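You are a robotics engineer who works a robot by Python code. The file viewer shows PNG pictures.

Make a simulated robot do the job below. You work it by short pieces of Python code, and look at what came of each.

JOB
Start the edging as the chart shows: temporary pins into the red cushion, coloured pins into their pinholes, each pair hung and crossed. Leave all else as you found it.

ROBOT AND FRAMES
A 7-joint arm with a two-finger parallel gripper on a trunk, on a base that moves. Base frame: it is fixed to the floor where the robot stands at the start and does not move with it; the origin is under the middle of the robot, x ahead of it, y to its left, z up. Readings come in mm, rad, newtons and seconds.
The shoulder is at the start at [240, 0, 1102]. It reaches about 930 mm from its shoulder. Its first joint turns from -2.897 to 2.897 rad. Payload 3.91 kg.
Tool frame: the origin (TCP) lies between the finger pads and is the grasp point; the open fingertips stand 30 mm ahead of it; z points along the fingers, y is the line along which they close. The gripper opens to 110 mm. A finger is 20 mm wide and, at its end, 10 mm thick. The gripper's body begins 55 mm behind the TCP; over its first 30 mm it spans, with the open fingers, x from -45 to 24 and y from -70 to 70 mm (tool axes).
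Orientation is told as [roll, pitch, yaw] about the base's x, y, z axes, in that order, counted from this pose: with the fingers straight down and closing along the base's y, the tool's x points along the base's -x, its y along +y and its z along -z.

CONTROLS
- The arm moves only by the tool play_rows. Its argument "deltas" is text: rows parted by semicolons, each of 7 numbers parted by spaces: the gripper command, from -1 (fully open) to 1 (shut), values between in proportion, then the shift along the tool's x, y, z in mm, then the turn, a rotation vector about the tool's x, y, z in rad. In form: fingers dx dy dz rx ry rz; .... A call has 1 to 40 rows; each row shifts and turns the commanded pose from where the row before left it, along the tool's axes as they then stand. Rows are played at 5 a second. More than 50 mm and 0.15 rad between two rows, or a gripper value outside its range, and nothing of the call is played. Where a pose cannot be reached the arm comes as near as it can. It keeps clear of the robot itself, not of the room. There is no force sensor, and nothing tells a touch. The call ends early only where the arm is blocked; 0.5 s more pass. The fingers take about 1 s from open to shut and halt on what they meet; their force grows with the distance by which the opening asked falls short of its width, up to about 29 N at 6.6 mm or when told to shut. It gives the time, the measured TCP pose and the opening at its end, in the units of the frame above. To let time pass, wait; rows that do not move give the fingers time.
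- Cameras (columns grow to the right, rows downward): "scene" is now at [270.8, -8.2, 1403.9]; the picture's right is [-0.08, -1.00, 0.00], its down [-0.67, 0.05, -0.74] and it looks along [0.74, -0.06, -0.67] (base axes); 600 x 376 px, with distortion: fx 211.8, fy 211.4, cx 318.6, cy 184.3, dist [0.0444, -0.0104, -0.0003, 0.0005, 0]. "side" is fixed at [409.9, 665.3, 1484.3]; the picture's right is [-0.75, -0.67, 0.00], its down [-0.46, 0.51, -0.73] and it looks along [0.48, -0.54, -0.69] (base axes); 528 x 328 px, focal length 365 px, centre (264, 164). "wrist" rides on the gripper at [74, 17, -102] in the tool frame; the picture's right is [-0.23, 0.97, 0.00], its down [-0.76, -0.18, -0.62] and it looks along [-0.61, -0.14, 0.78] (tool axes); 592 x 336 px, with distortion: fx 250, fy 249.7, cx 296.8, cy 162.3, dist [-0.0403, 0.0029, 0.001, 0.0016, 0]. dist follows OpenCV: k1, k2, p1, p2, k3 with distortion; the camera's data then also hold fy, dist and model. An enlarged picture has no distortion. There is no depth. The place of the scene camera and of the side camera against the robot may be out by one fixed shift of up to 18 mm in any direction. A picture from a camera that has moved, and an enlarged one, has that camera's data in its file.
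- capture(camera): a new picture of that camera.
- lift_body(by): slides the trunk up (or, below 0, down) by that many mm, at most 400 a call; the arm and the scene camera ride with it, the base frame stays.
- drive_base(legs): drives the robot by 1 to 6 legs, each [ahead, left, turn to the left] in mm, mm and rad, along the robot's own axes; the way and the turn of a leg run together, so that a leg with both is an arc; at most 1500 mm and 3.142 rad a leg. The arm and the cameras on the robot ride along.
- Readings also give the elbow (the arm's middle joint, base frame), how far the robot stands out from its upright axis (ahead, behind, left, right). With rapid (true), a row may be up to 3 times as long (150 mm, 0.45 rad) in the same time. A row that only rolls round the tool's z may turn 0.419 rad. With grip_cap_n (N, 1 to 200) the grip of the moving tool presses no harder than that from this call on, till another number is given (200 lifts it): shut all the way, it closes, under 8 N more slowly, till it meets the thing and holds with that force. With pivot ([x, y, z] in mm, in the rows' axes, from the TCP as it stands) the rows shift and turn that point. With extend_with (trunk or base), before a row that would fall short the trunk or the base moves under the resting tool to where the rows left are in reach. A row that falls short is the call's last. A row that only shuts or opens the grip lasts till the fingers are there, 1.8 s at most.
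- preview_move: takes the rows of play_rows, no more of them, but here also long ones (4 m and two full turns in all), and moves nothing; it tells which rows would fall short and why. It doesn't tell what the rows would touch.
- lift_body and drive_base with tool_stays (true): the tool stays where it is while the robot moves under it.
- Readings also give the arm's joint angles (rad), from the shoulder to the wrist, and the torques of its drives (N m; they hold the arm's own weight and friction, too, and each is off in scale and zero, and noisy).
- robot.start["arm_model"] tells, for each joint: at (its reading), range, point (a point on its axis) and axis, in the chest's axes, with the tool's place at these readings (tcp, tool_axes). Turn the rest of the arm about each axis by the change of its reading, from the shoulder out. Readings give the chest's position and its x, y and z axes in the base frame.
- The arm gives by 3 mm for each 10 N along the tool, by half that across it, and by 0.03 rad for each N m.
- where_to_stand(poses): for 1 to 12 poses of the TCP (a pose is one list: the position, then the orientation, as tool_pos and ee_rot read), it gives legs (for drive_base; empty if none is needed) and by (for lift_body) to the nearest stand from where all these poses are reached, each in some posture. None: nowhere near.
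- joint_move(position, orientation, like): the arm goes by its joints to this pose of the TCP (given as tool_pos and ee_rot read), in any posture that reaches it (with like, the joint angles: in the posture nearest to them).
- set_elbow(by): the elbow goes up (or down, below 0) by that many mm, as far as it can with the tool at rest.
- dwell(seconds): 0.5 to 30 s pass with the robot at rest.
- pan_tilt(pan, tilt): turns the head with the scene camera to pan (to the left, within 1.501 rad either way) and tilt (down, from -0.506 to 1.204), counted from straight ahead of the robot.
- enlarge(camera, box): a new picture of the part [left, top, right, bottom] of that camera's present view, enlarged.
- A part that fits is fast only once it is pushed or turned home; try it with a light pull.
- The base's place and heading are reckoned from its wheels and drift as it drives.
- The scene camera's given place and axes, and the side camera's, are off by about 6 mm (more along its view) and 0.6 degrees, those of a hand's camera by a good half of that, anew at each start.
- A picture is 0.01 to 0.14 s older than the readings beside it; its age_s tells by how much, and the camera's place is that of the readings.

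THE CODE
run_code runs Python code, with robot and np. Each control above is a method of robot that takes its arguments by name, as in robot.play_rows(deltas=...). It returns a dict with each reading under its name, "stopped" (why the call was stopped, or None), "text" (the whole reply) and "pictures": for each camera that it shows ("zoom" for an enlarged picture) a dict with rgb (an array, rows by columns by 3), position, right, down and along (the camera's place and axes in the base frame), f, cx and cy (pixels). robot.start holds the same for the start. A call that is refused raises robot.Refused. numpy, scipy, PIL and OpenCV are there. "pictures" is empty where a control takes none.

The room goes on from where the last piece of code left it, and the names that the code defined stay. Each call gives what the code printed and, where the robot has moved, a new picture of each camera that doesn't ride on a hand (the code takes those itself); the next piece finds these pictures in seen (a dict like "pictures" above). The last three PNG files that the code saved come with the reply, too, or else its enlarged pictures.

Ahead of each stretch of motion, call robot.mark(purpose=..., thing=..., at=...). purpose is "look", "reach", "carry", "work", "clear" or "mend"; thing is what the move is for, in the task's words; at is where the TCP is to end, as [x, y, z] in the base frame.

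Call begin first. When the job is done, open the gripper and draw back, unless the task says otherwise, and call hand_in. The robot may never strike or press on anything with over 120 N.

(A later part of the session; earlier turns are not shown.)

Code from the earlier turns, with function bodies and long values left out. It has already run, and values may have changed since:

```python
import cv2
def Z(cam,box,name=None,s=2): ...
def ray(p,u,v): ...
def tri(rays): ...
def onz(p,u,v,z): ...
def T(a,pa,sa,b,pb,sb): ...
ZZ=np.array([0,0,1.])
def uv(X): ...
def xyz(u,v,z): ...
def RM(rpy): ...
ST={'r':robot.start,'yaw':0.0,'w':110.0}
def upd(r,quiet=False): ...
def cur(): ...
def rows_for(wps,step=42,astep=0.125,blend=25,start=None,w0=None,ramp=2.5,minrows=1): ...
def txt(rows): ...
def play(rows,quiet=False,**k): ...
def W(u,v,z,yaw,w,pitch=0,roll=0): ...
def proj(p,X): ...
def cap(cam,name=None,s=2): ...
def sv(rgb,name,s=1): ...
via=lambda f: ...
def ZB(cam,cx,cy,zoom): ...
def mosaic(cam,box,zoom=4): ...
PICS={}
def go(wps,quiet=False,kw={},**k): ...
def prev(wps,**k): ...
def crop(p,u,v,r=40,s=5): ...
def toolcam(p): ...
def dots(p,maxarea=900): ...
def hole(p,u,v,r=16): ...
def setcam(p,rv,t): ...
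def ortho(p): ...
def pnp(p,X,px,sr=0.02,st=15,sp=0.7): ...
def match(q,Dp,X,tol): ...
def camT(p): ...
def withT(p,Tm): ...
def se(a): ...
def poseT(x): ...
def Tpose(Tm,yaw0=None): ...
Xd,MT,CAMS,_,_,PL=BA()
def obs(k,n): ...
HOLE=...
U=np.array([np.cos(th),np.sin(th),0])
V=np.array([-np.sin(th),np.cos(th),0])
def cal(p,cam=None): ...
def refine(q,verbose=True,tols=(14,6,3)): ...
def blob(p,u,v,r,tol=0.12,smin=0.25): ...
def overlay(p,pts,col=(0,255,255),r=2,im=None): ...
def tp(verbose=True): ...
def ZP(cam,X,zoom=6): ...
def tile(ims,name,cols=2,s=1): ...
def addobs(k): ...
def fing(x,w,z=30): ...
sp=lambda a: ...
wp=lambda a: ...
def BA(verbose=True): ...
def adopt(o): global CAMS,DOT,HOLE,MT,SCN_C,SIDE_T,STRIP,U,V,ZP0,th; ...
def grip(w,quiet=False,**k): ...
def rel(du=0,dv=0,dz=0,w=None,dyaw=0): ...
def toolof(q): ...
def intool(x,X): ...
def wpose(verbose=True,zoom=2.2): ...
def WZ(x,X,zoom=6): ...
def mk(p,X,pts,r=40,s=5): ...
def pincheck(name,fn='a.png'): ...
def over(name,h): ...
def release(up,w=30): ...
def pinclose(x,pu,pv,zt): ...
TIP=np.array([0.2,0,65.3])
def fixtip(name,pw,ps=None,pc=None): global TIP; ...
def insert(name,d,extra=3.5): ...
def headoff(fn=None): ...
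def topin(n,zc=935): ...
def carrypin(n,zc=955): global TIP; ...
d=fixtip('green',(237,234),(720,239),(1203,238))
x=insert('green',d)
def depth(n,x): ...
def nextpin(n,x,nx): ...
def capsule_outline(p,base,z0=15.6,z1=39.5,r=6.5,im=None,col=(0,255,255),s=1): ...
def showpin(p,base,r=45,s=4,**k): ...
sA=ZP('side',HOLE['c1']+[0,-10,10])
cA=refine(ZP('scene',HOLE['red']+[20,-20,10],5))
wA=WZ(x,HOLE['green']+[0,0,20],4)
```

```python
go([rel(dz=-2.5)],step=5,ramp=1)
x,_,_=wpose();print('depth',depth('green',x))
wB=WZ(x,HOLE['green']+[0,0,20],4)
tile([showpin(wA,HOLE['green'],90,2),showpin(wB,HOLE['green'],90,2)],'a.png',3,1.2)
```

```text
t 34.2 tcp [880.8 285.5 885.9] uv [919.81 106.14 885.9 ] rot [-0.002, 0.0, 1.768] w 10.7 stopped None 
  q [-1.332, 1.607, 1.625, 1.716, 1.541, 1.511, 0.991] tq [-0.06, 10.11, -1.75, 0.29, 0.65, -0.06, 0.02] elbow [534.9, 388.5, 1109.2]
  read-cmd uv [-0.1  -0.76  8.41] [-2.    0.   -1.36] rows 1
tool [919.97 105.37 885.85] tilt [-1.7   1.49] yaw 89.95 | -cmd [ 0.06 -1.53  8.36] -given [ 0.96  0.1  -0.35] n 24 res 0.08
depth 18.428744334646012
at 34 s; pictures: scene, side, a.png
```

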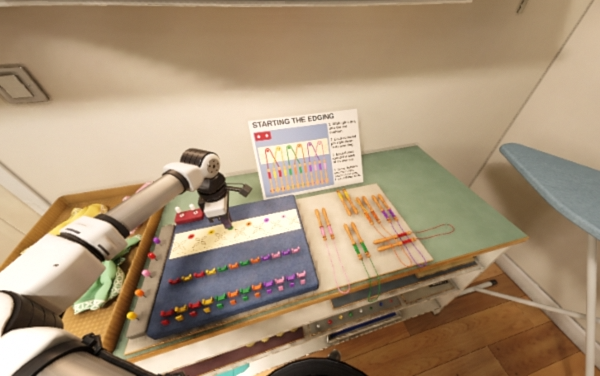

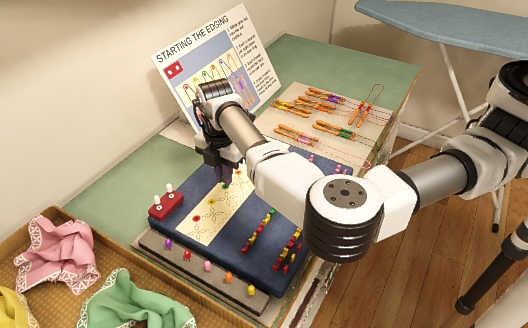

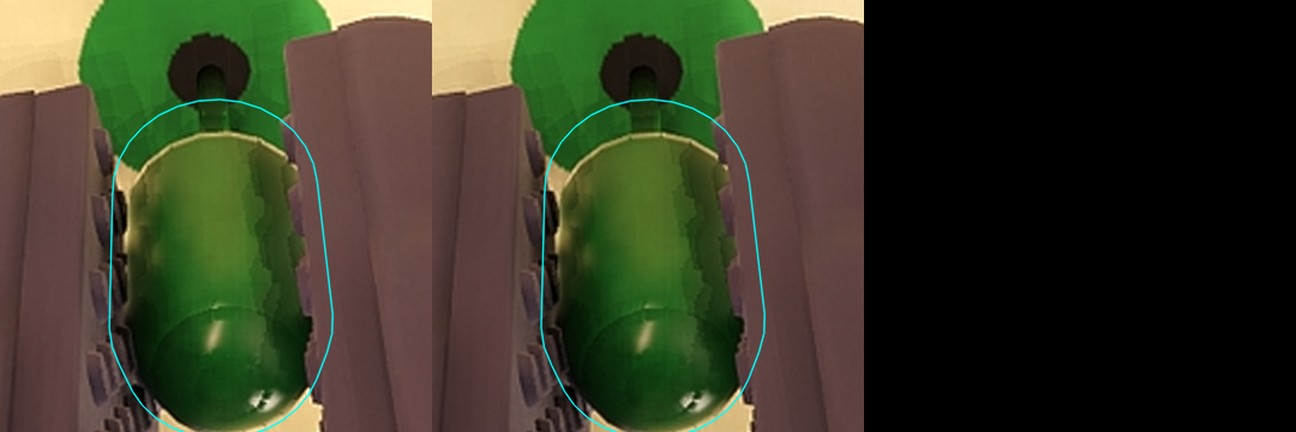

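```python
def nextpin(n,x,nx):
    assert 17.8<depth(n,x)<21.5
    robot.mark(purpose='clear',thing=n+' pin',at=list(ST['cmd'][:3]+[0,0,40]))
    release(x[2]-ST['cmd'][2]-0.8);topin(nx,928)
    Xh,im=headoff();s=ZP('side',HOLE[n]);c=refine(ZP('scene',HOLE[n]),False)
    tile([im,showpin(s,HOLE[n]),showpin(c,HOLE[n])],'b.png',3,0.9);return Xh
Xh=nextpin('green',x,'purple')
```

```text
t 37.7 tcp [843.4 479.5 872.2] uv [921.41 303.71 872.2 ] rot [0.0, 0.0, 1.768] w 28.6 stopped None 
  q [-1.456, 1.581, 1.644, 1.335, 1.545, 1.503, 1.497] tq [0.04, 19.09, -8.49, 1.07, 0.08, 0.2, 0.0] elbow [493.8, 400.2, 1098.1]
  read-cmd uv [-0.79 -0.09  2.2 ] [ 0.    0.   -1.36] rows 10
head in tool [ 0.92 -0.68 19.  ] area 8309
at 38 s; pictures: scene, side, b.png
```

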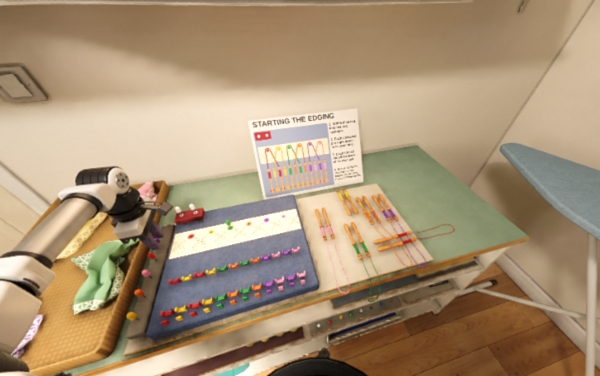

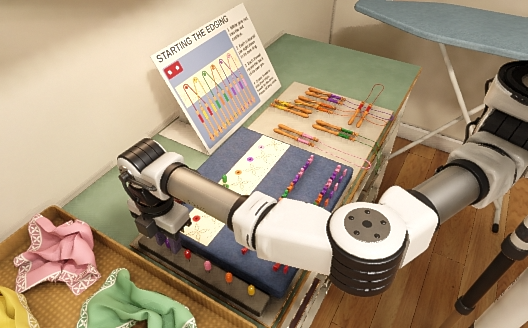

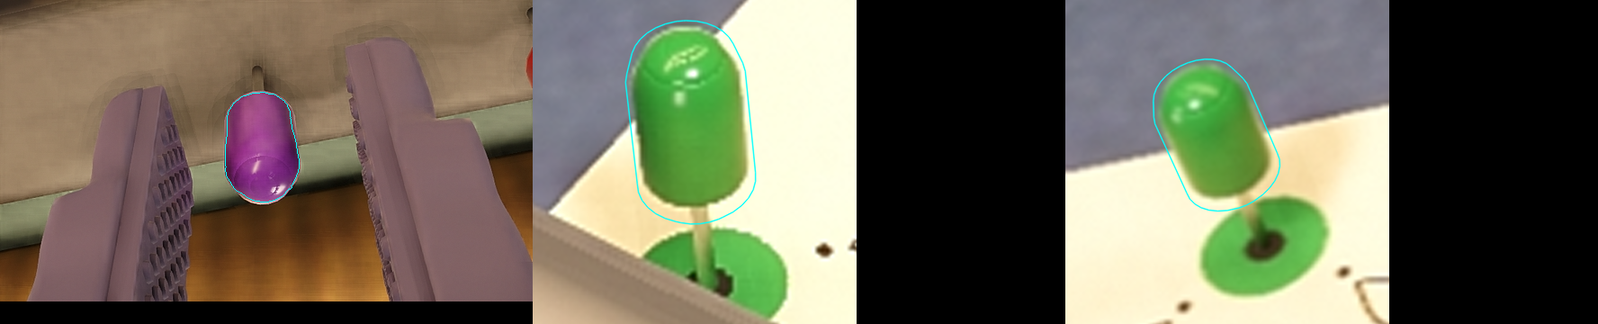

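```python
def centre(Xh):
    if np.hypot(Xh[0],Xh[1])>0.7:
        dd=uv(RM(ST['cmd'][3:])@[Xh[0]*0.5,Xh[1],0]);go([rel(dd[0],dd[1],-0.5*Xh[0],w=20)],quiet=True,ramp=1)
centre(Xh);d=carrypin('purple')
```

```text
closed w 10.6
t 42.5 tcp [902.1 174.2 908.3] uv [918.74  -7.17 908.3 ] rot [0.0, 0.0, 1.768] w 10.6 stopped None 
  q [-1.155, 1.667, 1.611, 1.798, 1.487, 1.51, 0.737] tq [-0.3, 15.25, -9.24, 0.53, 0.14, 0.08, 0.04] elbow [589.1, 361.0, 1130.5]
  read-cmd uv [-0.89 -0.9   0.45] [ 0.    0.   -1.36] rows 13
tool [919.21  -8.   907.98] tilt [-0.09 -1.12] yaw 89.94 | -cmd [-0.42 -1.73  0.13] -given [0.55 0.12 0.14] n 27 res 0.06
tip [919.22  -8.23 842.98] goal-tip [0.81 0.86 0.  ] above 4.1
at 43 s; pictures: scene, side, a.png
```

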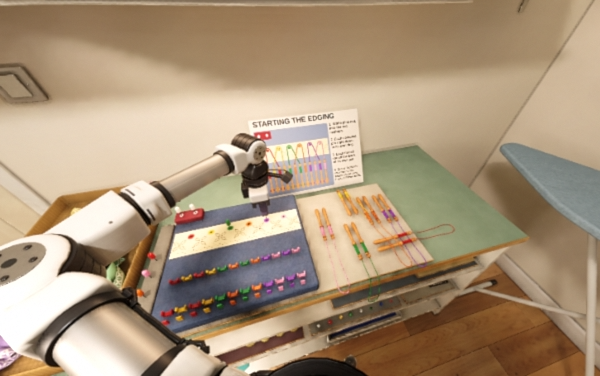

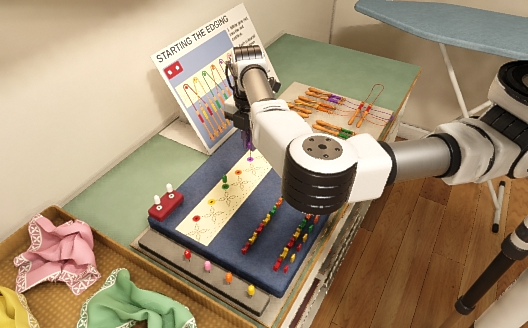

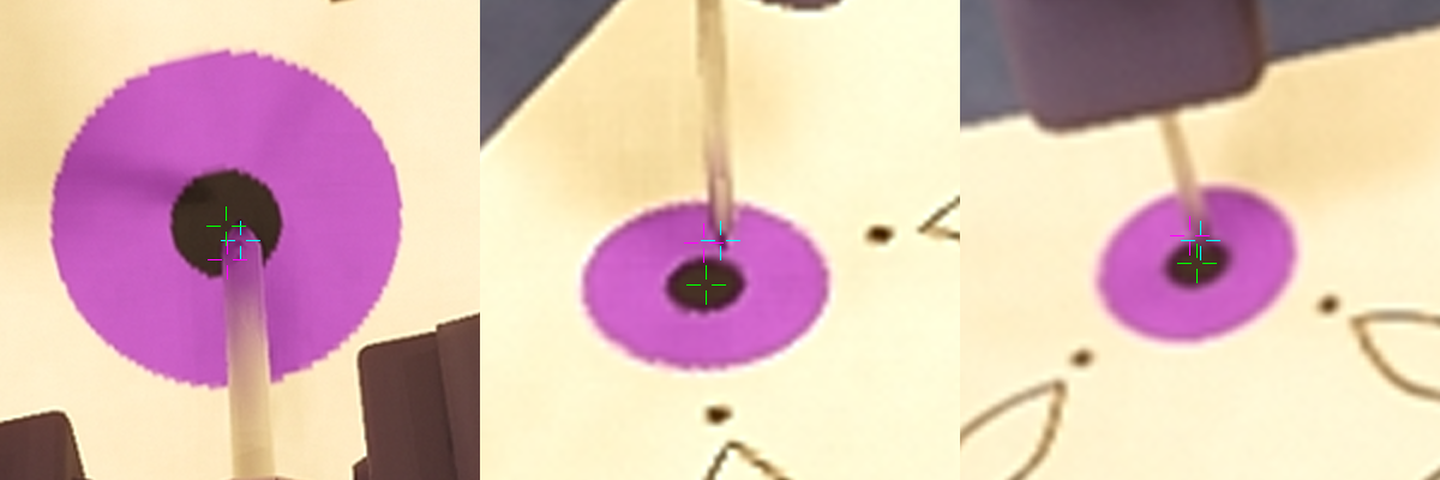

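```python
d=fixtip('purple',(240,226),(722,246),(1205,248))
x=insert('purple',d,2.5)
Xh=nextpin('purple',x,'red')
```

```text
TIP [ 0.49  0.07 66.26] e [0.03 0.15 0.14] hole-tip [ 0.88  1.05 -2.87]
tool [920.1   -7.02 886.46] tilt [-0.47  0.15] yaw 89.94 | -cmd [-0.41 -1.8   3.98] -given [ 0.19  0.03 -0.81] n 24 res 0.09
tip depth 18.7 lateral [ 0.03 -0.15] tq [0.33, 13.59, -6.25, 0.19, 0.36, 0.18, 0.01] None
t 47.8 tcp [795.7 468.5 870.8] uv [872.48 302.33 870.8 ] rot [0.0, 0.0, 1.767] w 28.4 stopped None 
  q [-1.599, 1.573, 1.649, 1.524, 1.566, 1.492, 1.452] tq [0.48, 17.17, -9.02, 1.04, 0.03, 0.26, 0.01] elbow [439.2, 405.5, 1104.1]
  read-cmd uv [ 0.18 -1.47  0.8 ] [ 0.    0.   -2.36] rows 12
head in tool [ 0.51  0.16 19.  ] area 7856
at 48 s; pictures: scene, side, b.png
```

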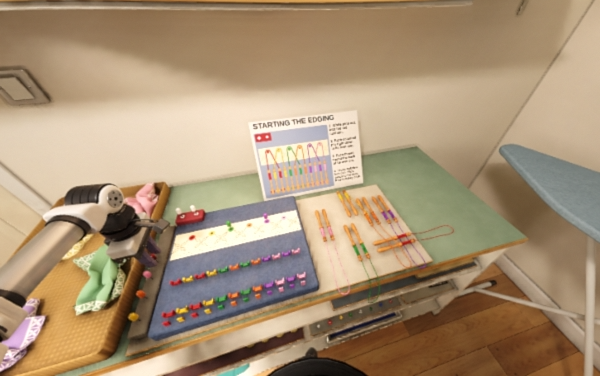

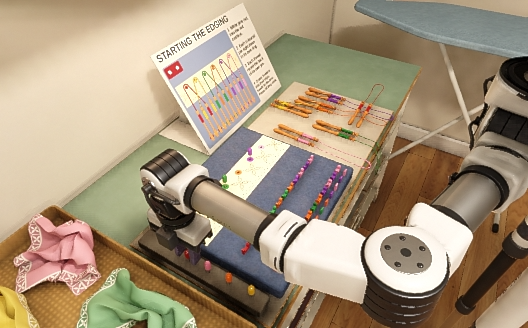

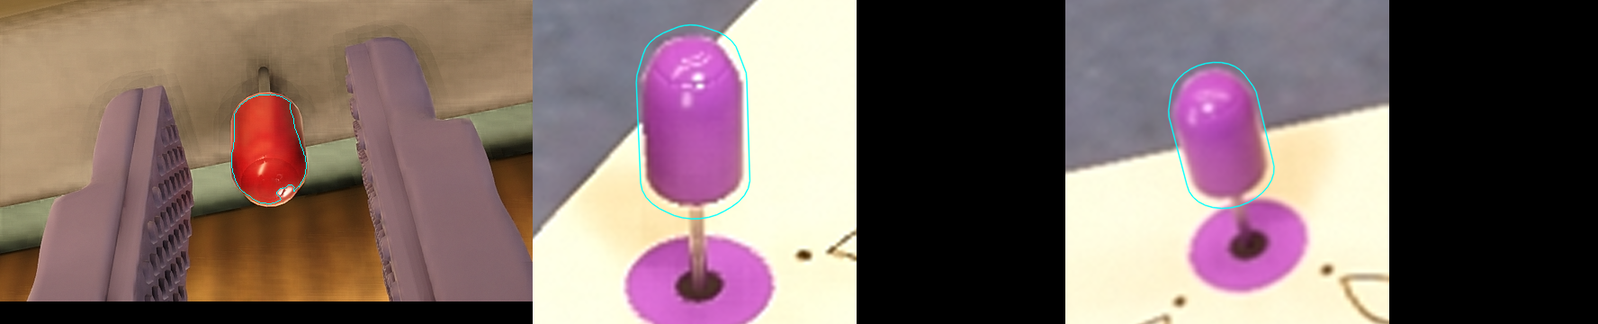

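```python
def carrypin(n,zc=955):
    global TIP
    r=grip(0,True);print('closed w',r['grip_width'])
    TIP=np.array([0.3,0,65.5])
    robot.mark(purpose='carry',thing=n+' pin to its pinhole',at=over(n,-19)[:3])
    c=uv(ST['cmd'][:3]);o=np.array(over(n,4));o[:3]+=xyz(0.1,1.7,0);o2=o.copy();o2[2]=zc-3
    go([W(c[0],c[1],zc,90,0),o2,o],blend=[35,22],step=40,quiet=True)
    return pincheck(n)
centre(Xh);d=carrypin('red',940)
```

```text
closed w 10.6
tool [920.79 218.02 909.78] tilt [-1.86  0.6 ] yaw 89.79 | -cmd [ 0.66 -0.85  1.43] -given [ 1.34  1.26 -0.25] n 19 res 0.04
tip [920.91 217.68 844.28] goal-tip [-0.88 -0.81  0.  ] above 5.4
at 50 s; pictures: scene, side, a.png
```

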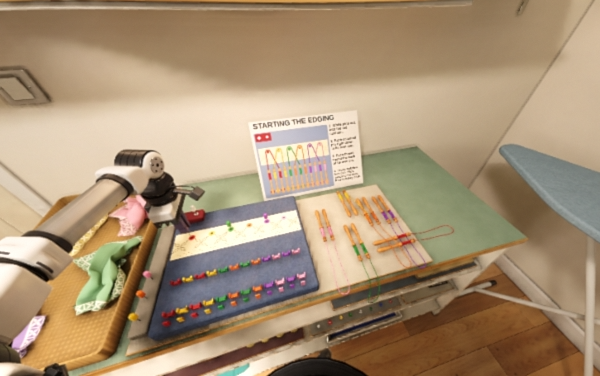

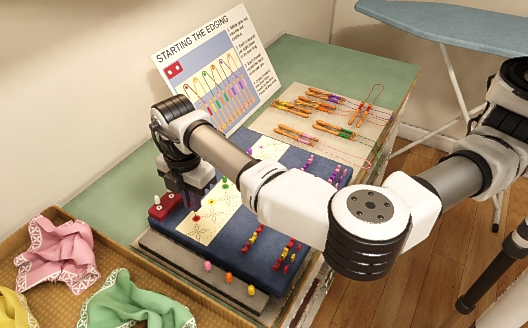

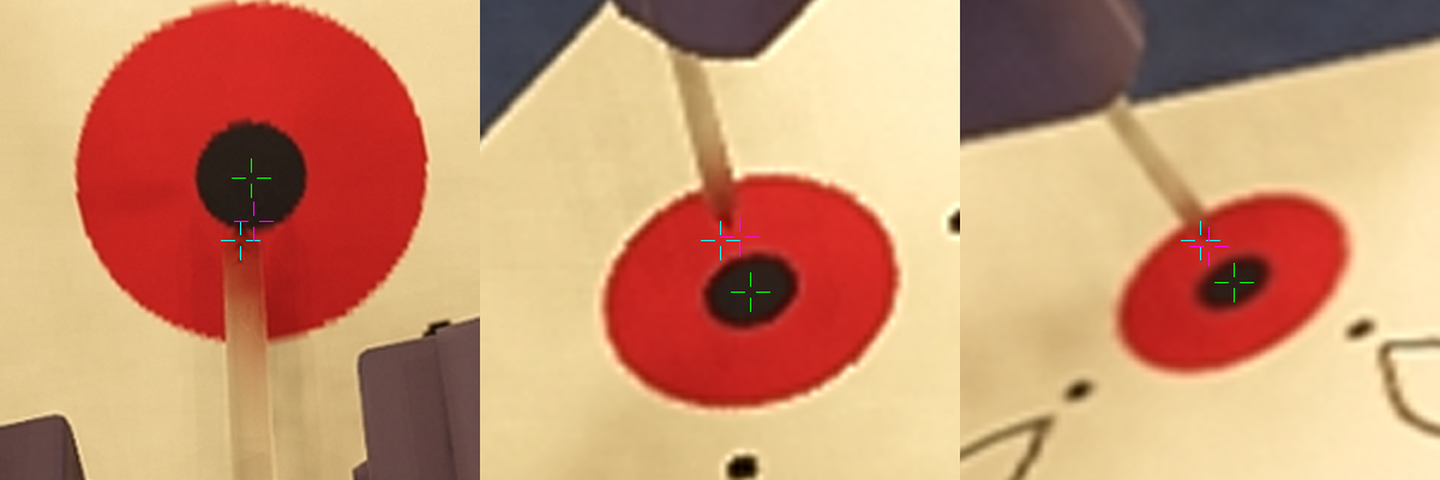

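```python
d=fixtip('red',(241,226),(728,234),(1211,237))
x=insert('red',d,2.5)
Xh=nextpin('red',x,'pink')
```

```text
TIP [ 0.88  0.18 65.82] e [0.12 0.1  0.18] hole-tip [-0.7  -0.23 -5.11]
tool [919.84 217.71 885.23] tilt [-5.61  0.26] yaw 89.75 | -cmd [ 0.42 -0.93  4.49] -given [ 0.8   0.78 -0.64] n 19 res 0.09
tip depth 19.4 lateral [ 0.   -0.06] tq [-0.55, 13.85, -5.74, 1.32, 0.16, 0.42, 0.01] None
t 54.6 tcp [746.1 459.6 870.5] uv [822.1  303.39 870.5 ] rot [-0.002, -0.001, 1.768] w 28.3 stopped None 
  q [-1.74, 1.587, 1.651, 1.691, 1.566, 1.487, 1.426] tq [0.15, 16.45, -8.9, 1.24, 0.06, 0.13, -0.05] elbow [387.4, 407.3, 1102.1]
  read-cmd uv [-0.2  -0.41  0.5 ] [-2.   -1.   -1.36] rows 8
head in tool [ 1.99  0.68 19.  ] area 9557
at 55 s; pictures: scene, side, b.png
```

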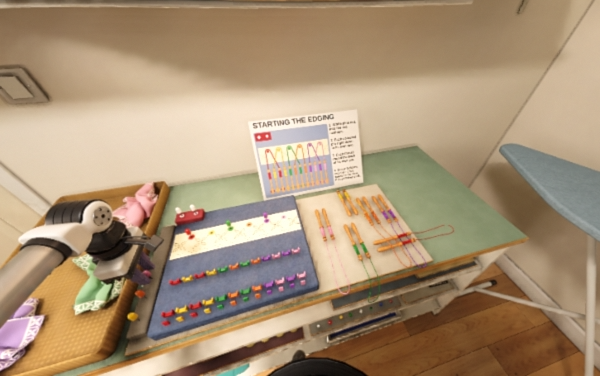

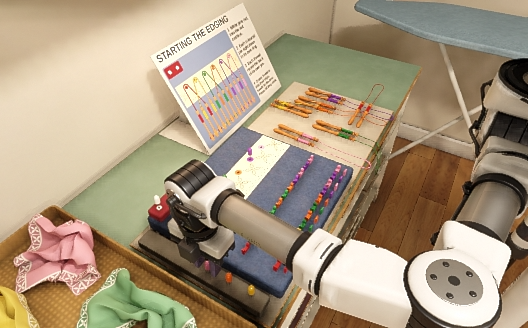

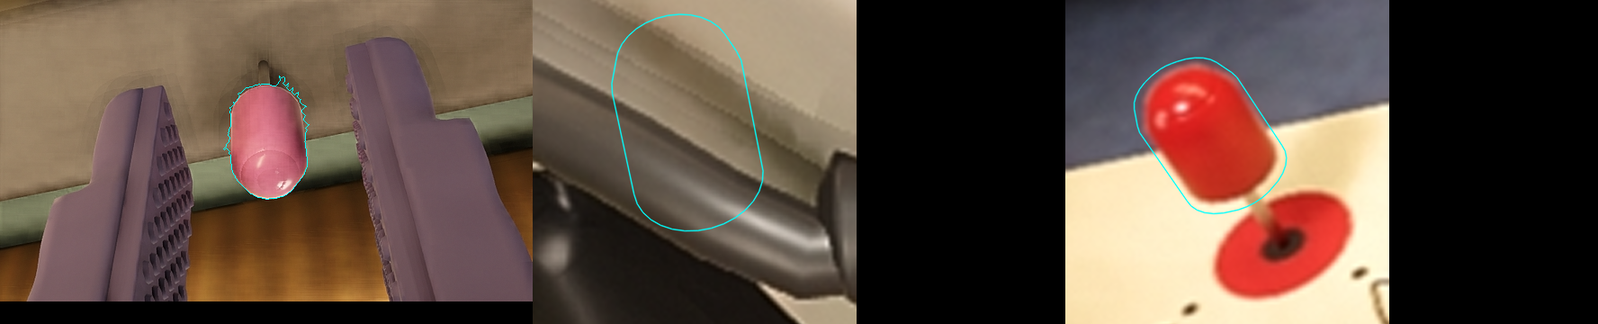

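```python
ST['cmd'][3]-=0.002;ST['cmd'][5]-=0.002
centre(np.array([1.6,0.4,19]));d=carrypin('pink',952)
```

```text
closed w 10.6
tool [922.09 -61.18 907.99] tilt [ 4.74 -3.02] yaw 89.88 | -cmd [ 1.96  0.25 -0.36] -given [ 0.06 -0.56 -1.01] n 25 res 0.03
tip [921.78 -61.29 842.49] goal-tip [-1.75 -2.14  0.  ] above 3.6
at 60 s; pictures: scene, side, a.png
```

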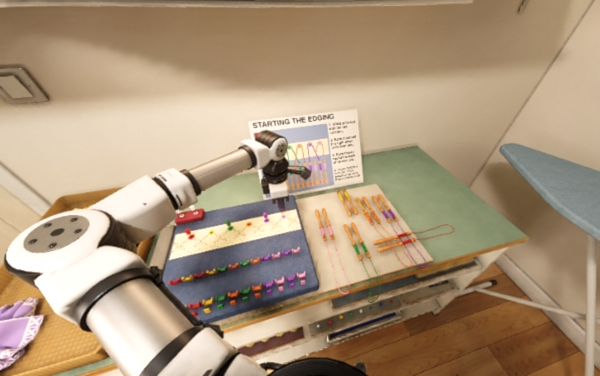

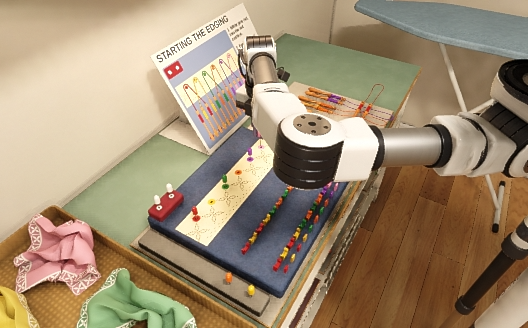

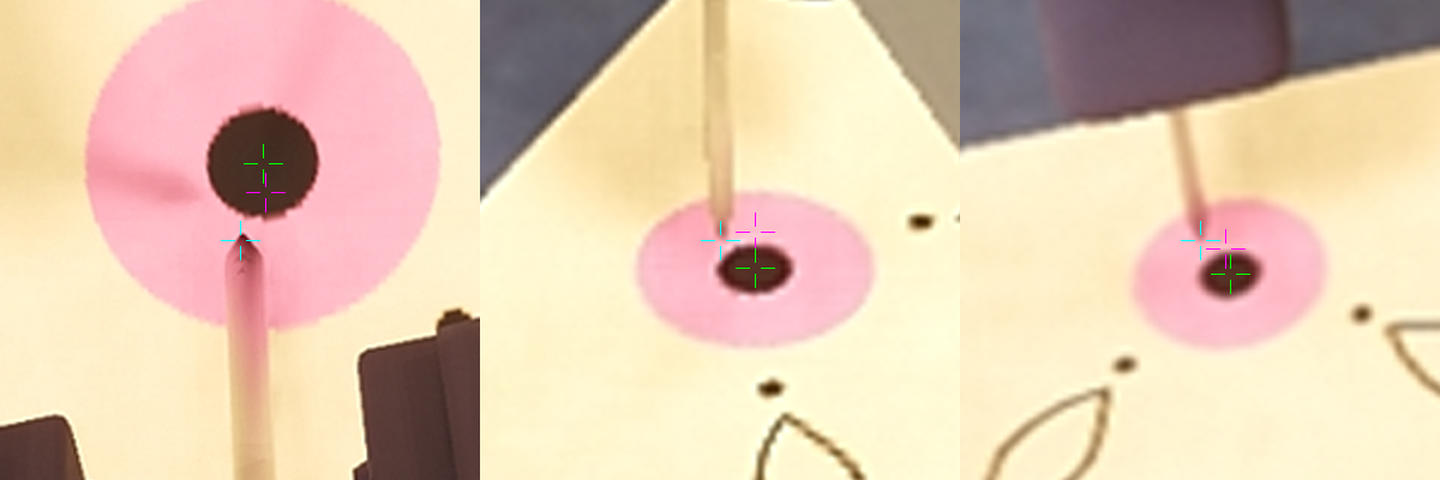

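```python
def insert(name,d,extra=2.5):
    robot.mark(purpose='work',thing=name+' pin: push it right down',at=list(ST['cmd'][:3]+xyz(d[0],d[1],d[2]-19)))
    r1,Q1=rows_for([rel(d[0],d[1],d[2]+2.5)],start=ST['cmd'],step=8,ramp=0.5)
    r2,Q2=rows_for([rel(d[0],d[1],d[2]-20-extra)],start=Q1[-1][:6],step=8,ramp=2)
    play(r1+r2,True);ST['cmd']=Q2[-1][:6].copy()
    x,_,_=wpose();tip=x[:3]+RM(x[3:])@TIP;print('tip depth %.1f'%(HOLE[name][2]-tip[2]),'lateral',uv(tip-HOLE[name])[:2],'tq',ST['r']['joint torques'],ST['r']['stopped'])
    return x
d=fixtip('pink',(242,233),(722,241),(1203,241))
x=insert('pink',d,2.5)
Xh=nextpin('pink',x,'orange')
```

```text
TIP [ 0.43  0.14 66.  ] e [0.07 0.06 0.05] hole-tip [-1.61 -2.02 -3.15]
tool [919.92 -63.74 885.3 ] tilt [-1.94 -7.57] yaw 89.95 | -cmd [ 1.39 -0.29  2.59] -given [ 0.82 -0.2  -0.65] n 23 res 0.09
tip depth 19.6 lateral [-0.13 -0.24] tq [1.12, 11.8, -6.64, 2.29, -0.66, -0.12, -0.03] None
t 65.7 tcp [697.3 448.4 871.3] uv [772.05 302.04 871.3 ] rot [0.002, -0.005, 1.768] w 28.6 stopped None 
  q [-1.873, 1.618, 1.67, 1.838, 1.557, 1.464, 1.415] tq [-0.24, 15.32, -9.05, 1.45, 0.17, 0.12, -0.04] elbow [339.4, 400.6, 1115.3]
  read-cmd uv [-0.25 -1.76  1.3 ] [ 2.   -5.   -1.36] rows 14
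head in tool [ 1.96 -0.17 19.  ] area 7073
at 66 s; pictures: scene, side, b.png
```

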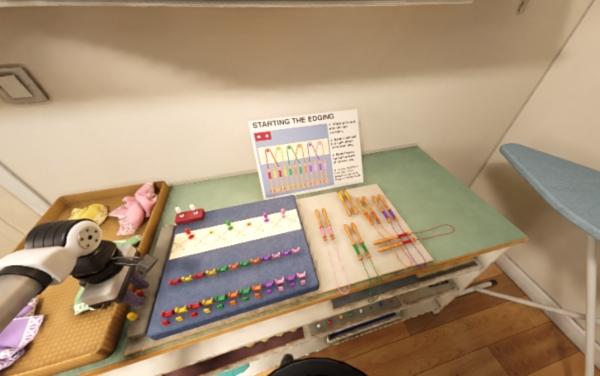

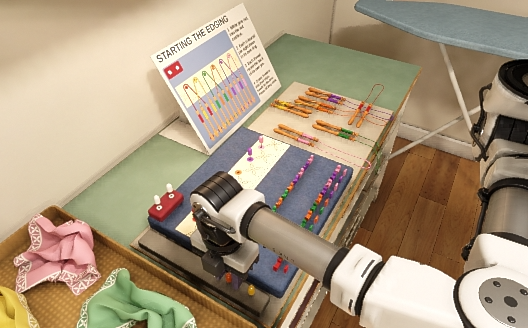

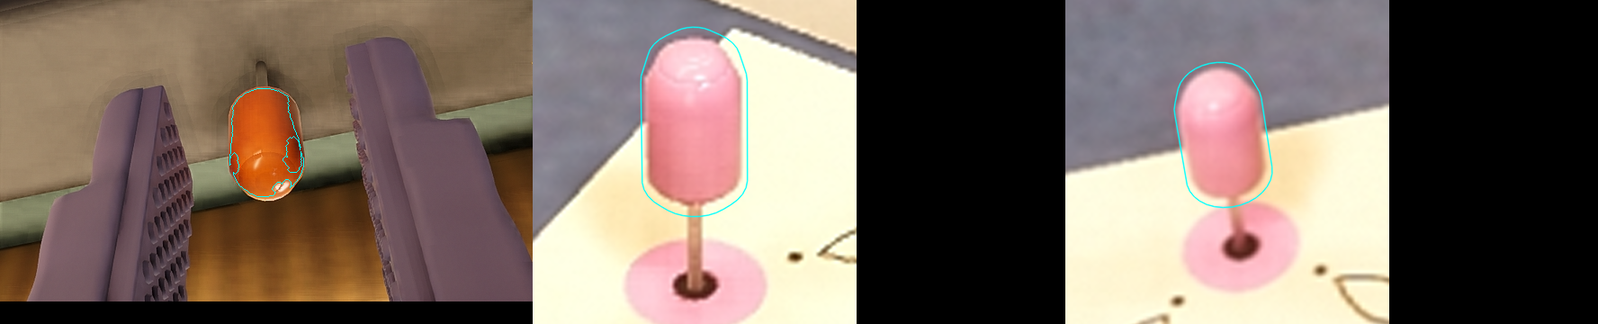

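```python
def carrypin(n,zc=955,bias=(-1,0.6)):
    global TIP
    r=grip(0,True);print('closed w',r['grip_width'])
    TIP=np.array([0.5,0.1,66])
    robot.mark(purpose='carry',thing=n+' pin to its pinhole',at=over(n,-19)[:3])
    c=uv(ST['cmd'][:3]);o=np.array(over(n,4));o[:3]+=xyz(*bias,0);o2=o.copy();o2[2]=zc-3
    go([W(c[0],c[1],zc,90,0),o2,o],blend=[35,22],step=40,quiet=True)
    return pincheck(n)
centre(np.array([1.4,0,19]));d=carrypin('orange',955)
```

```text
closed w 10.5
tool [919.39  48.01 908.66] tilt [ 2.42 -4.88] yaw 89.85 | -cmd [ 0.26 -1.78 -0.19] -given [ 0.87 -0.63  1.18] n 27 res 0.05
tip [919.13  47.83 842.66] goal-tip [0.9  0.86 0.  ] above 3.8
at 70 s; pictures: scene, side, a.png
```

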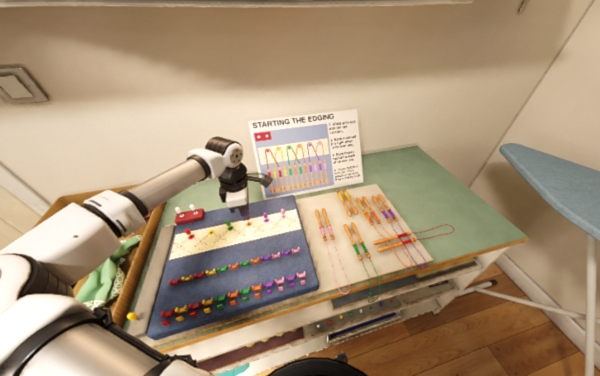

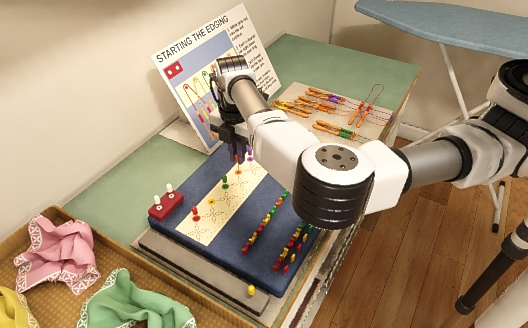

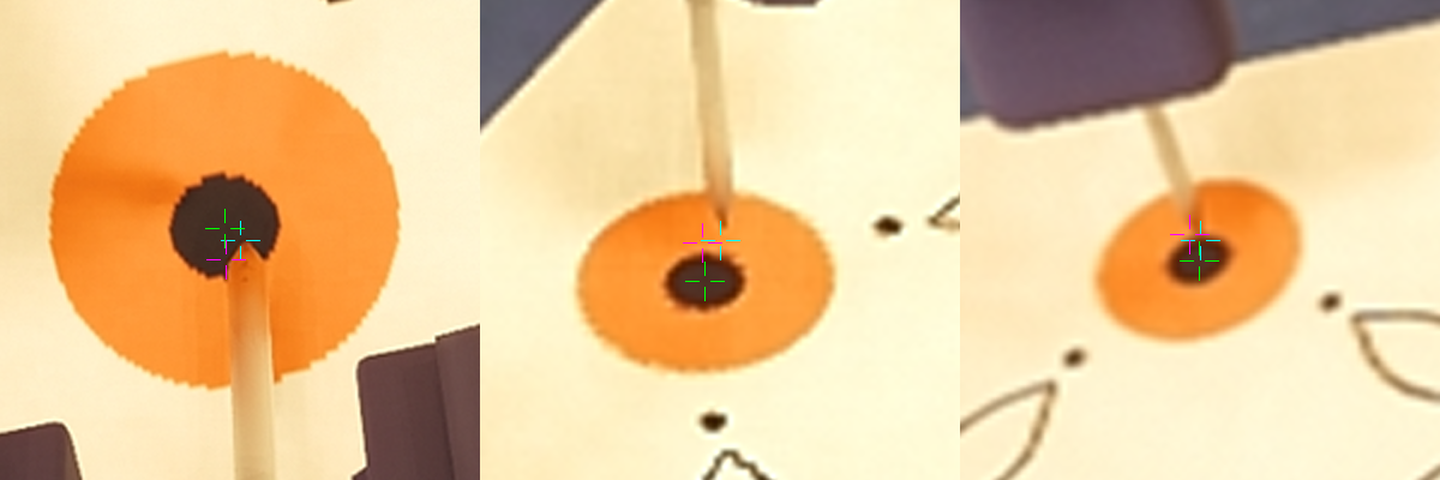

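```python
d=fixtip('orange',(247,243),(723,226),(1198,230))
x=insert('orange',d,2.5)
Xh=nextpin('orange',x,'yellow')
```

```text
TIP [ 0.74  0.49 64.87] e [0.21 0.09 0.19] hole-tip [ 1.29  1.1  -4.93]
tool [920.65  48.84 885.63] tilt [ 3.37 -6.11] yaw 89.84 | -cmd [ 0.23 -2.05  4.21] -given [ 0.44 -1.14  0.23] n 25 res 0.08
tip depth 18.1 lateral [-0.08 -0.19] tq [0.59, 13.09, -6.16, 0.73, 0.32, -0.37, -0.05] None
t 75.7 tcp [648.3 438.7 869.2] uv [722.1 302.2 869.2] rot [0.0, -0.003, 1.776] w 28.9 stopped None 
  q [-2.011, 1.634, 1.679, 1.967, 1.557, 1.447, 1.419] tq [0.07, 14.32, -8.54, 1.12, 0.06, 0.2, -0.04] elbow [290.8, 383.8, 1118.3]
  read-cmd uv [-0.  -1.6 -0.8] [ 0.   -3.    6.64] rows 12
head in tool [ 0.54  0.41 19.  ] area 7529
at 76 s; pictures: scene, side, b.png
```

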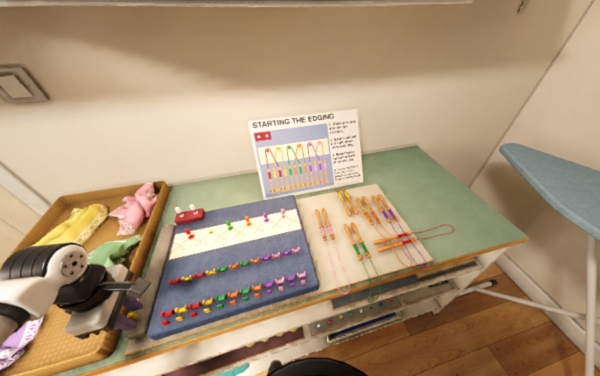

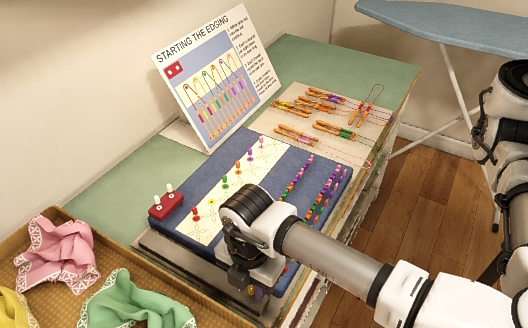

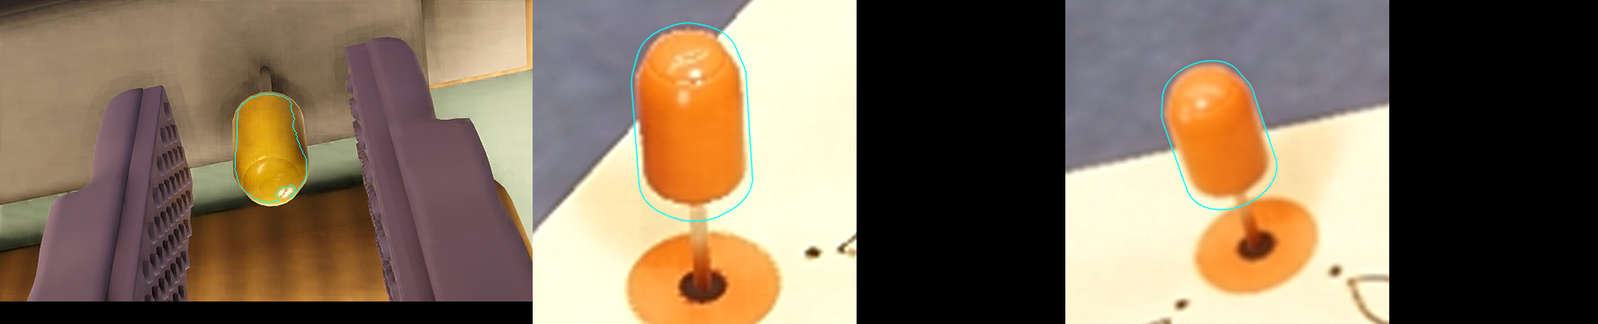

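```python
mS=refine(cal(mosaic('scene',[170,175,460,305],6),'scene'));mD=cal(mosaic('side',[262,76,398,182],6),'side')
sv(mS['rgb'][:,780:],'b.png',1.6);sv(mD['rgb'],'c.png',1.8)
centre(Xh);d=carrypin('yellow',955,(-0.3,1.5))
```

```text
refine n 84 res 0.0723493705010821
closed w 10.3
tool [920.04 162.23 908.51] tilt [ 5.69 -2.01] yaw 90.22 | -cmd [ 0.21 -0.58 -0.34] -given [ 1.56 -0.01 -0.58] n 25 res 0.05
tip [919.56 161.86 842.51] goal-tip [ 0.47 -1.05  0.  ] above 3.7
at 79 s; pictures: scene, side, b.png, c.png, a.png
```

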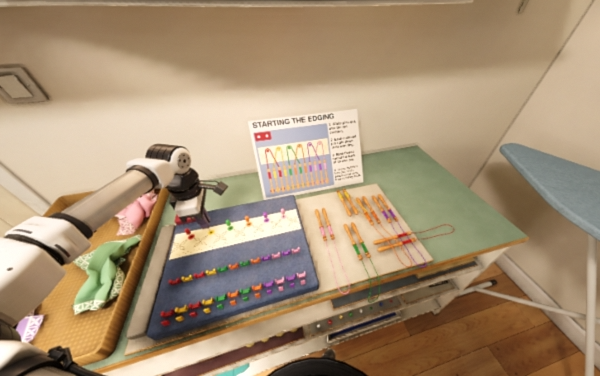

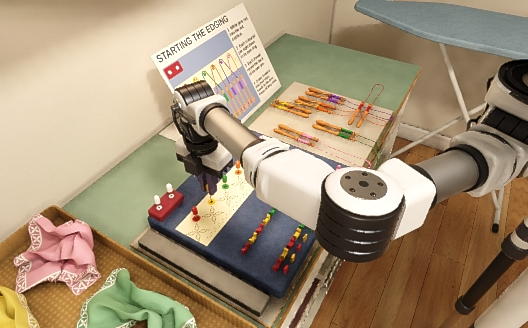

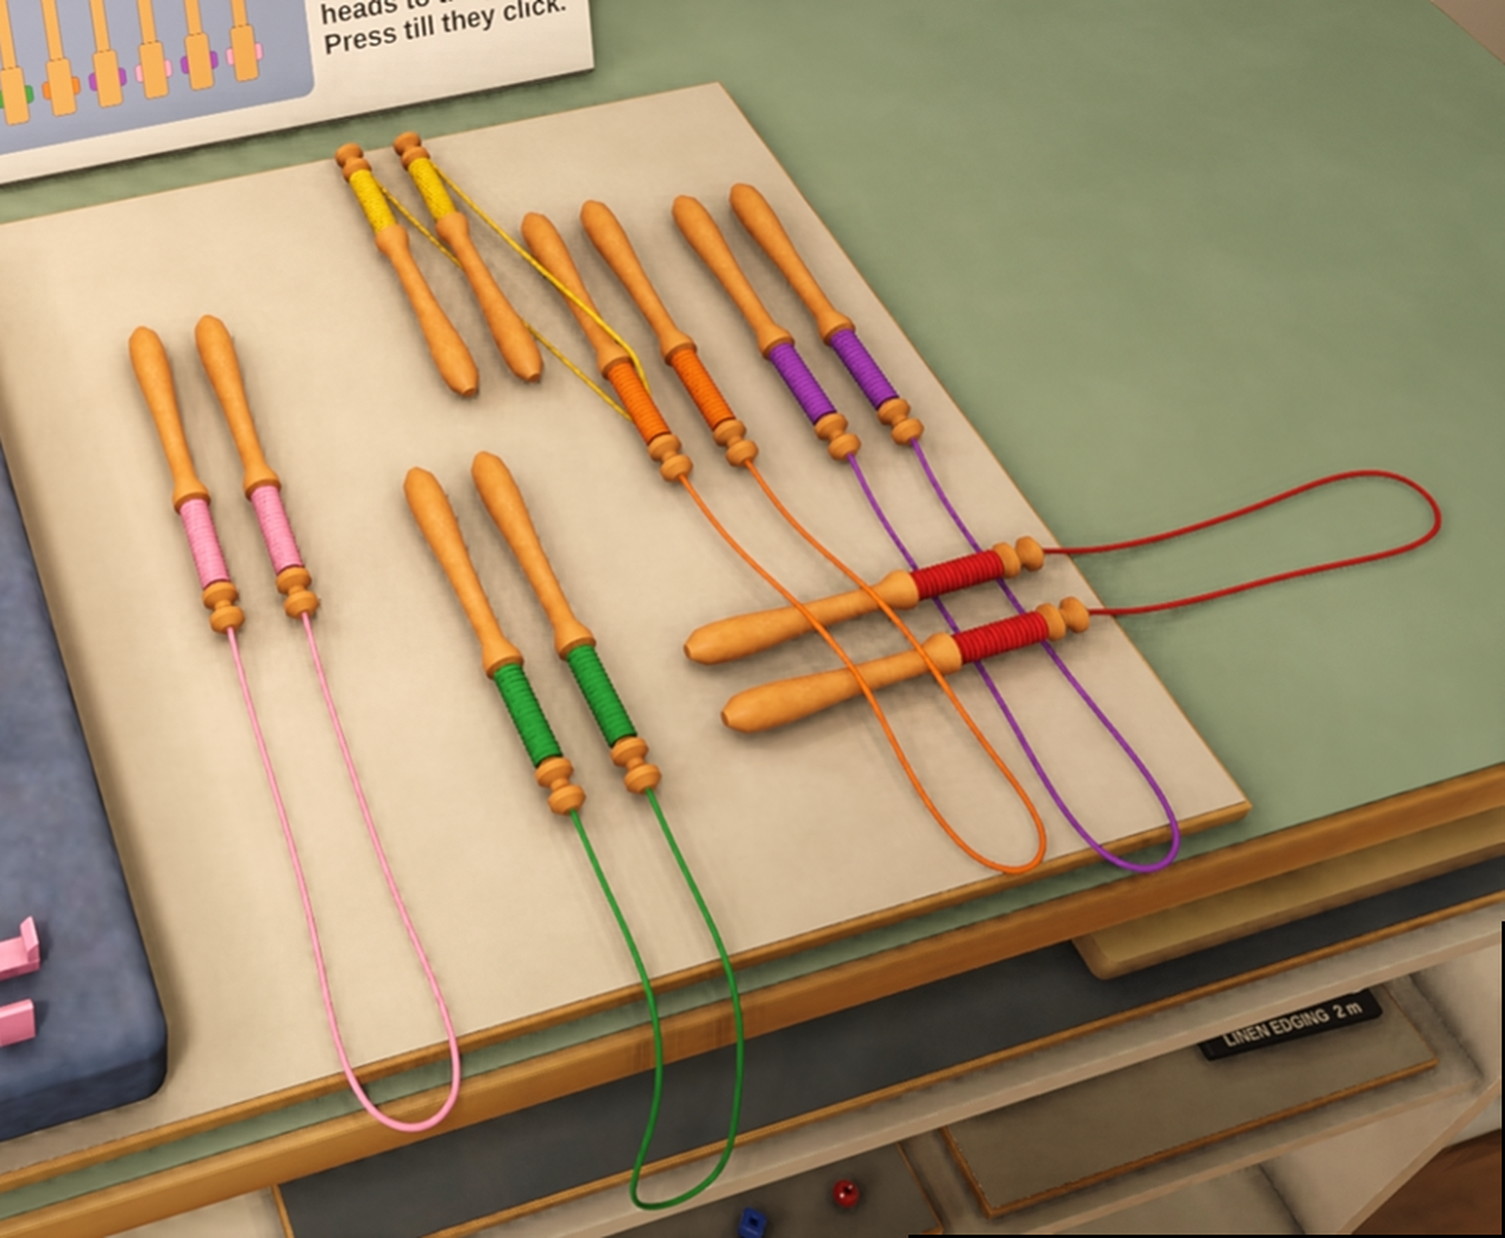

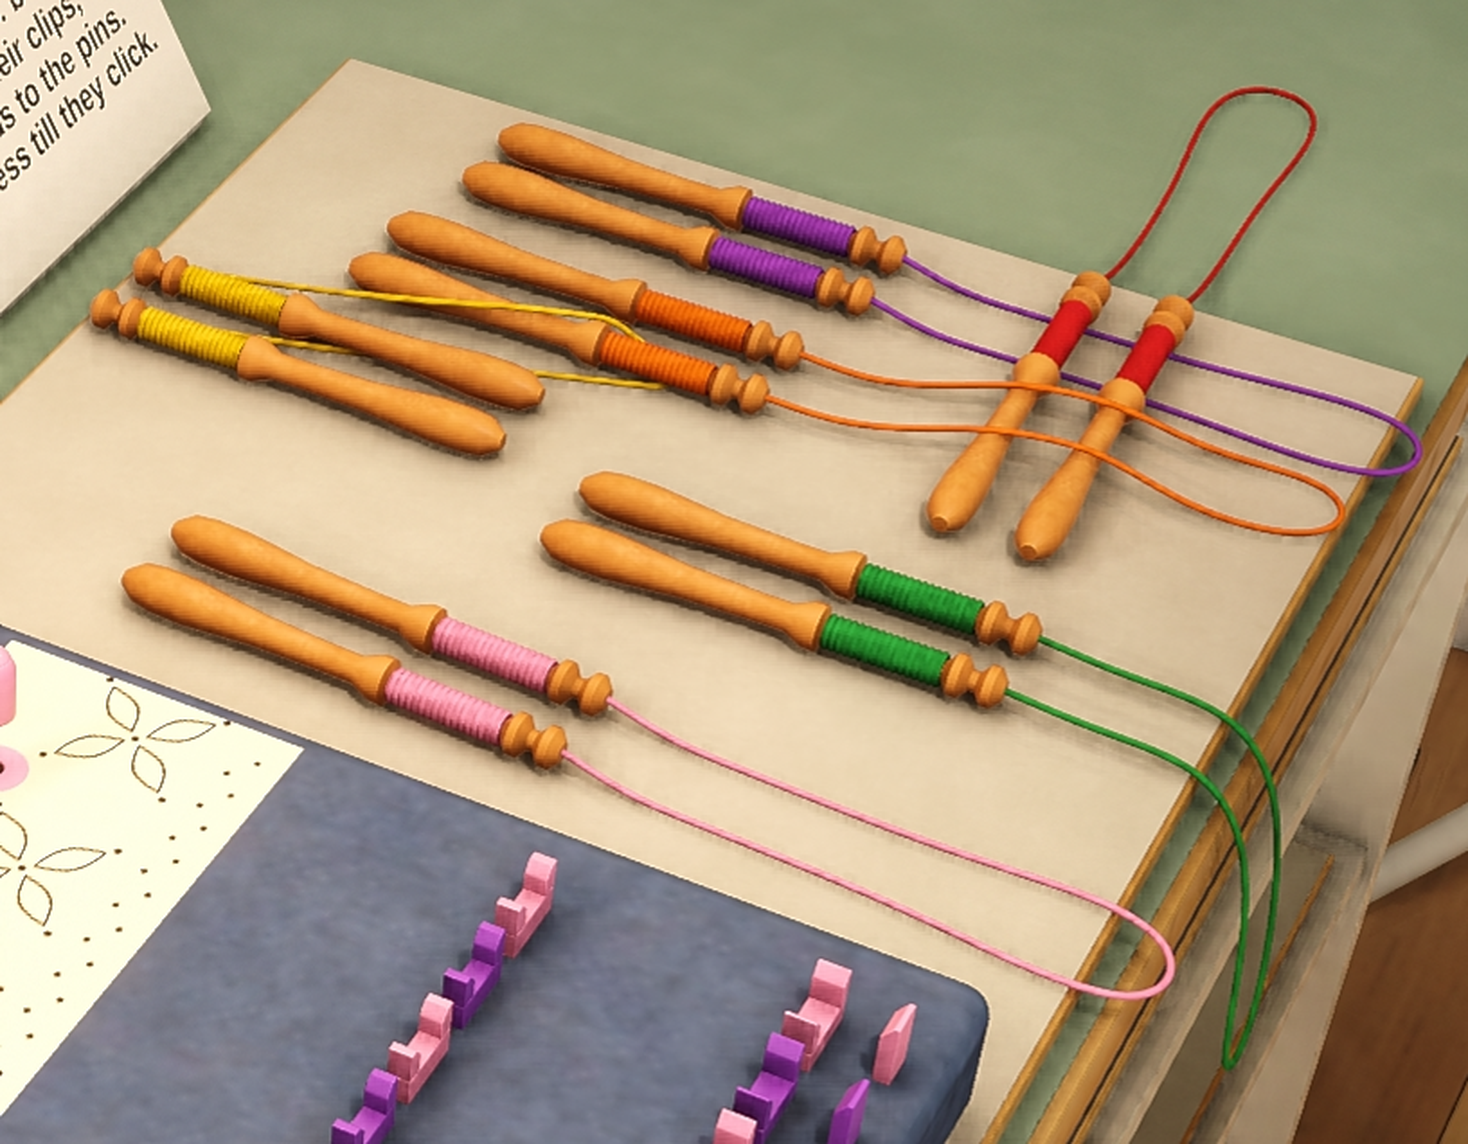

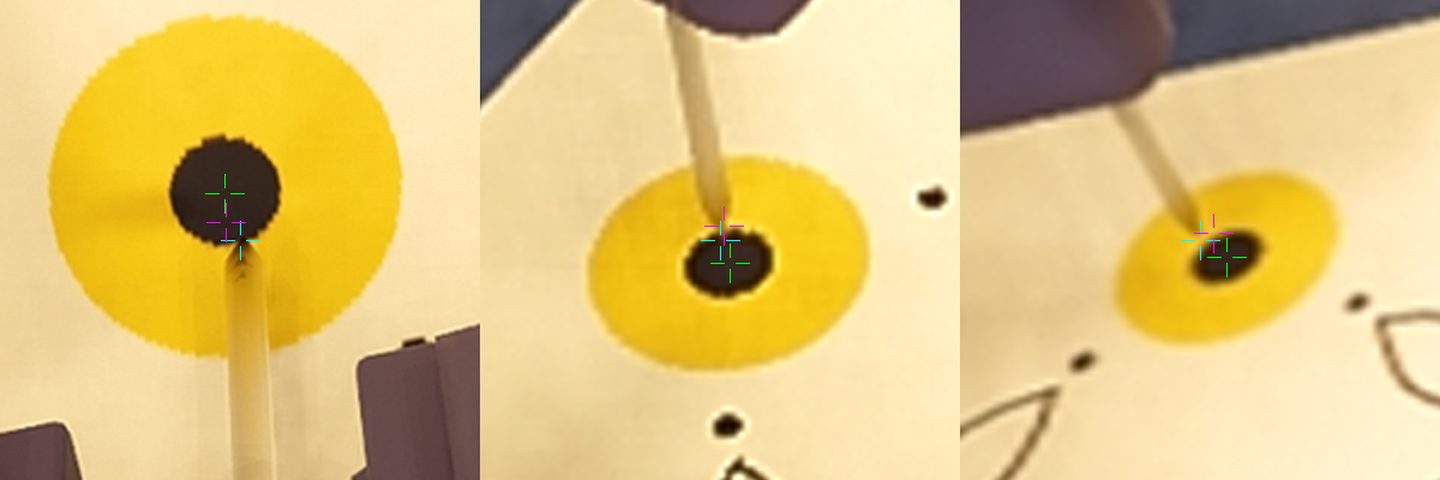

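```python
d=fixtip('yellow',(243,239),(721,231),(1199,236))
x=insert('yellow',d,2.5)
S_=lambda a:(780+a[0]/1.6,a[1]/1.6);D_=lambda a:(a[0]/1.8,a[1]/1.8)
BOB={}
for n,ts,td,hs,hd in [('pinkL',(141,331),(124,580),(231,627),(564,751)),('pinkR',(208,320),(173,531),(305,612),(610,698)),('greenL',(415,471),(543,536),(573,809),(1005,691)),('greenR',(484,456),(581,487),(649,789),(1040,638)),
  ('orangeL',(531,216),(351,267),(682,476),(768,399)),('orangeR',(591,205),(389,226),(748,461),(802,354)),('purpleL',(683,199),(464,177),(849,454),(872,299)),('purpleR',(740,188),(500,138),(914,440),(905,259)),
  ('redF',(687,649),(939,522),(1043,550),(1104,280)),('redN',(725,716),(1029,549),(1088,612),(1187,304)),('yellowL',(471,390),(503,441),(346,149),(93,304)),('yellowR',(534,376),(541,396),(405,137),(136,262))]:
    t,e1=tri([ray(mS,*S_(ts)),ray(mD,*D_(td))]);h,e2=tri([ray(mS,*S_(hs)),ray(mD,*D_(hd))]);BOB[n]=(t,h)
    print(n,uv(t),uv(h),'len %.1f'%np.linalg.norm(h-t),round(e1[0],1),round(e2[0],1))
for a,b in [((1250,803),(1421,378)),((718,83),(351,59))]: print('mat corner',uv(tri([ray(mS,*S_(a)),ray(mD,*D_(b))])[0]))
print('pink apex',uv(tri([ray(mS,*S_((412,1128))),ray(mD,*D_((1166,984)))])[0]))
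# top-down rectified views
def topdown(p,u0,u1,v0,v1,z,s=6):
    vv,uu=np.meshgrid(v1-(np.arange(int((v1-v0)*s))+.5)/s,u1-(np.arange(int((u1-u0)*s))+.5)/s)
    X=uu.reshape(-1,1)*U+vv.reshape(-1,1)*V+z*ZZ;px=(proj(p,X)-.5).astype(np.float32).reshape(*uu.shape,2)
    return cv2.remap(p['rgb'],px[...,0],px[...,1],cv2.INTER_CUBIC)
def grid(im,u0,u1,v0,v1,s=6,st=10):
    im=im.copy()
    for u in np.arange(np.ceil(u0/st)*st,u1,st):
        y=int((u1-u)*s);cv2.line(im,(0,y),(14,y),(0,0,0),1);cv2.putText(im,'%d'%u,(16,y+4),0,0.4,(0,0,0),1)
        for v in np.arange(np.ceil(v0/st)*st,v1,st): cv2.circle(im,(int((v1-v)*s),y),1,(0,255,255),-1)
    for v in np.arange(np.ceil(v0/st)*st,v1,st):
        x_=int((v1-v)*s);cv2.line(im,(x_,0),(x_,12),(0,0,0),1);cv2.putText(im,'%d'%v,(x_-14,24),0,0.38,(0,0,0),1)
    return im
def TD(p,u0,u1,v0,v1,z,s=6,st=10): return grid(topdown(p,u0,u1,v0,v1,z,s),u0,u1,v0,v1,s,st)
W1=cal(PICS['w1']);W1=CAMS['w1']
tile([TD(W1,800,965,-225,-165,805,6),TD(mS,800,965,-225,-165,805,6),TD(CAMS['w3'],675,840,40,150,842,6)],'a.png',3,1)
```

```text
TIP [ 0.69  0.28 65.61] e [0.12 0.1  0.06] hole-tip [ 0.65 -0.87 -4.05]
tool [920.77 160.98 885.52] tilt [ 7.39 -3.29] yaw 90.27 | -cmd [ 0.29 -0.96  3.22] -given [ 0.42 -0.19 -0.28] n 24 res 0.09
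tip depth 18.9 lateral [-0.03 -0.3 ] tq [2.07, 14.49, -7.08, 1.59, -0.11, -0.72, -0.04] None
pinkL [ 950.67 -185.15  803.87] [ 813.97 -178.47  806.06] len 136.9 0.0 0.2
pinkR [ 949.7  -211.78  803.44] [ 812.43 -204.11  806.46] len 137.5 0.2 0.3
greenL [ 858.95 -262.02  804.27] [ 722.66 -261.49  805.5 ] len 136.3 0.2 0.2
greenR [ 859.37 -289.02  803.44] [ 722.19 -287.14  805.95] len 137.2 0.1 0.1
orangeL [ 966.61 -354.39  804.21] [ 829.22 -352.45  806.3 ] len 137.4 0.1 0.3
orangeR [ 966.91 -381.28  803.37] [ 829.19 -378.65  806.15] len 137.8 0.3 0.0
purpleL [ 959.74 -419.33  802.89] [ 821.62 -414.93  806.92] len 138.2 0.1 0.0
purpleR [ 959.36 -445.09  803.09] [ 821.36 -441.58  806.03] len 138.1 0.2 0.0
redF [ 764.47 -321.59  806.39] [ 764.12 -455.85  809.97] len 134.3 0.1 0.4
redN [ 738.14 -321.62  807.18] [ 738.25 -455.7   810.24] len 134.1 0.1 0.3
yellowL [ 887.32 -295.24  805.63] [1023.3  -294.81  805.78] len 136.0 0.2 0.2
yellowR [ 887.06 -320.53  805.88] [1023.42 -321.36  805.63] len 136.4 0.1 0.1
mat corner [ 669.05 -470.91  798.72]
mat corner [1025.3  -470.2   798.84]
pink apex [ 649.46 -180.01  800.  ]
at 81 s; pictures: scene, side, a.png
```

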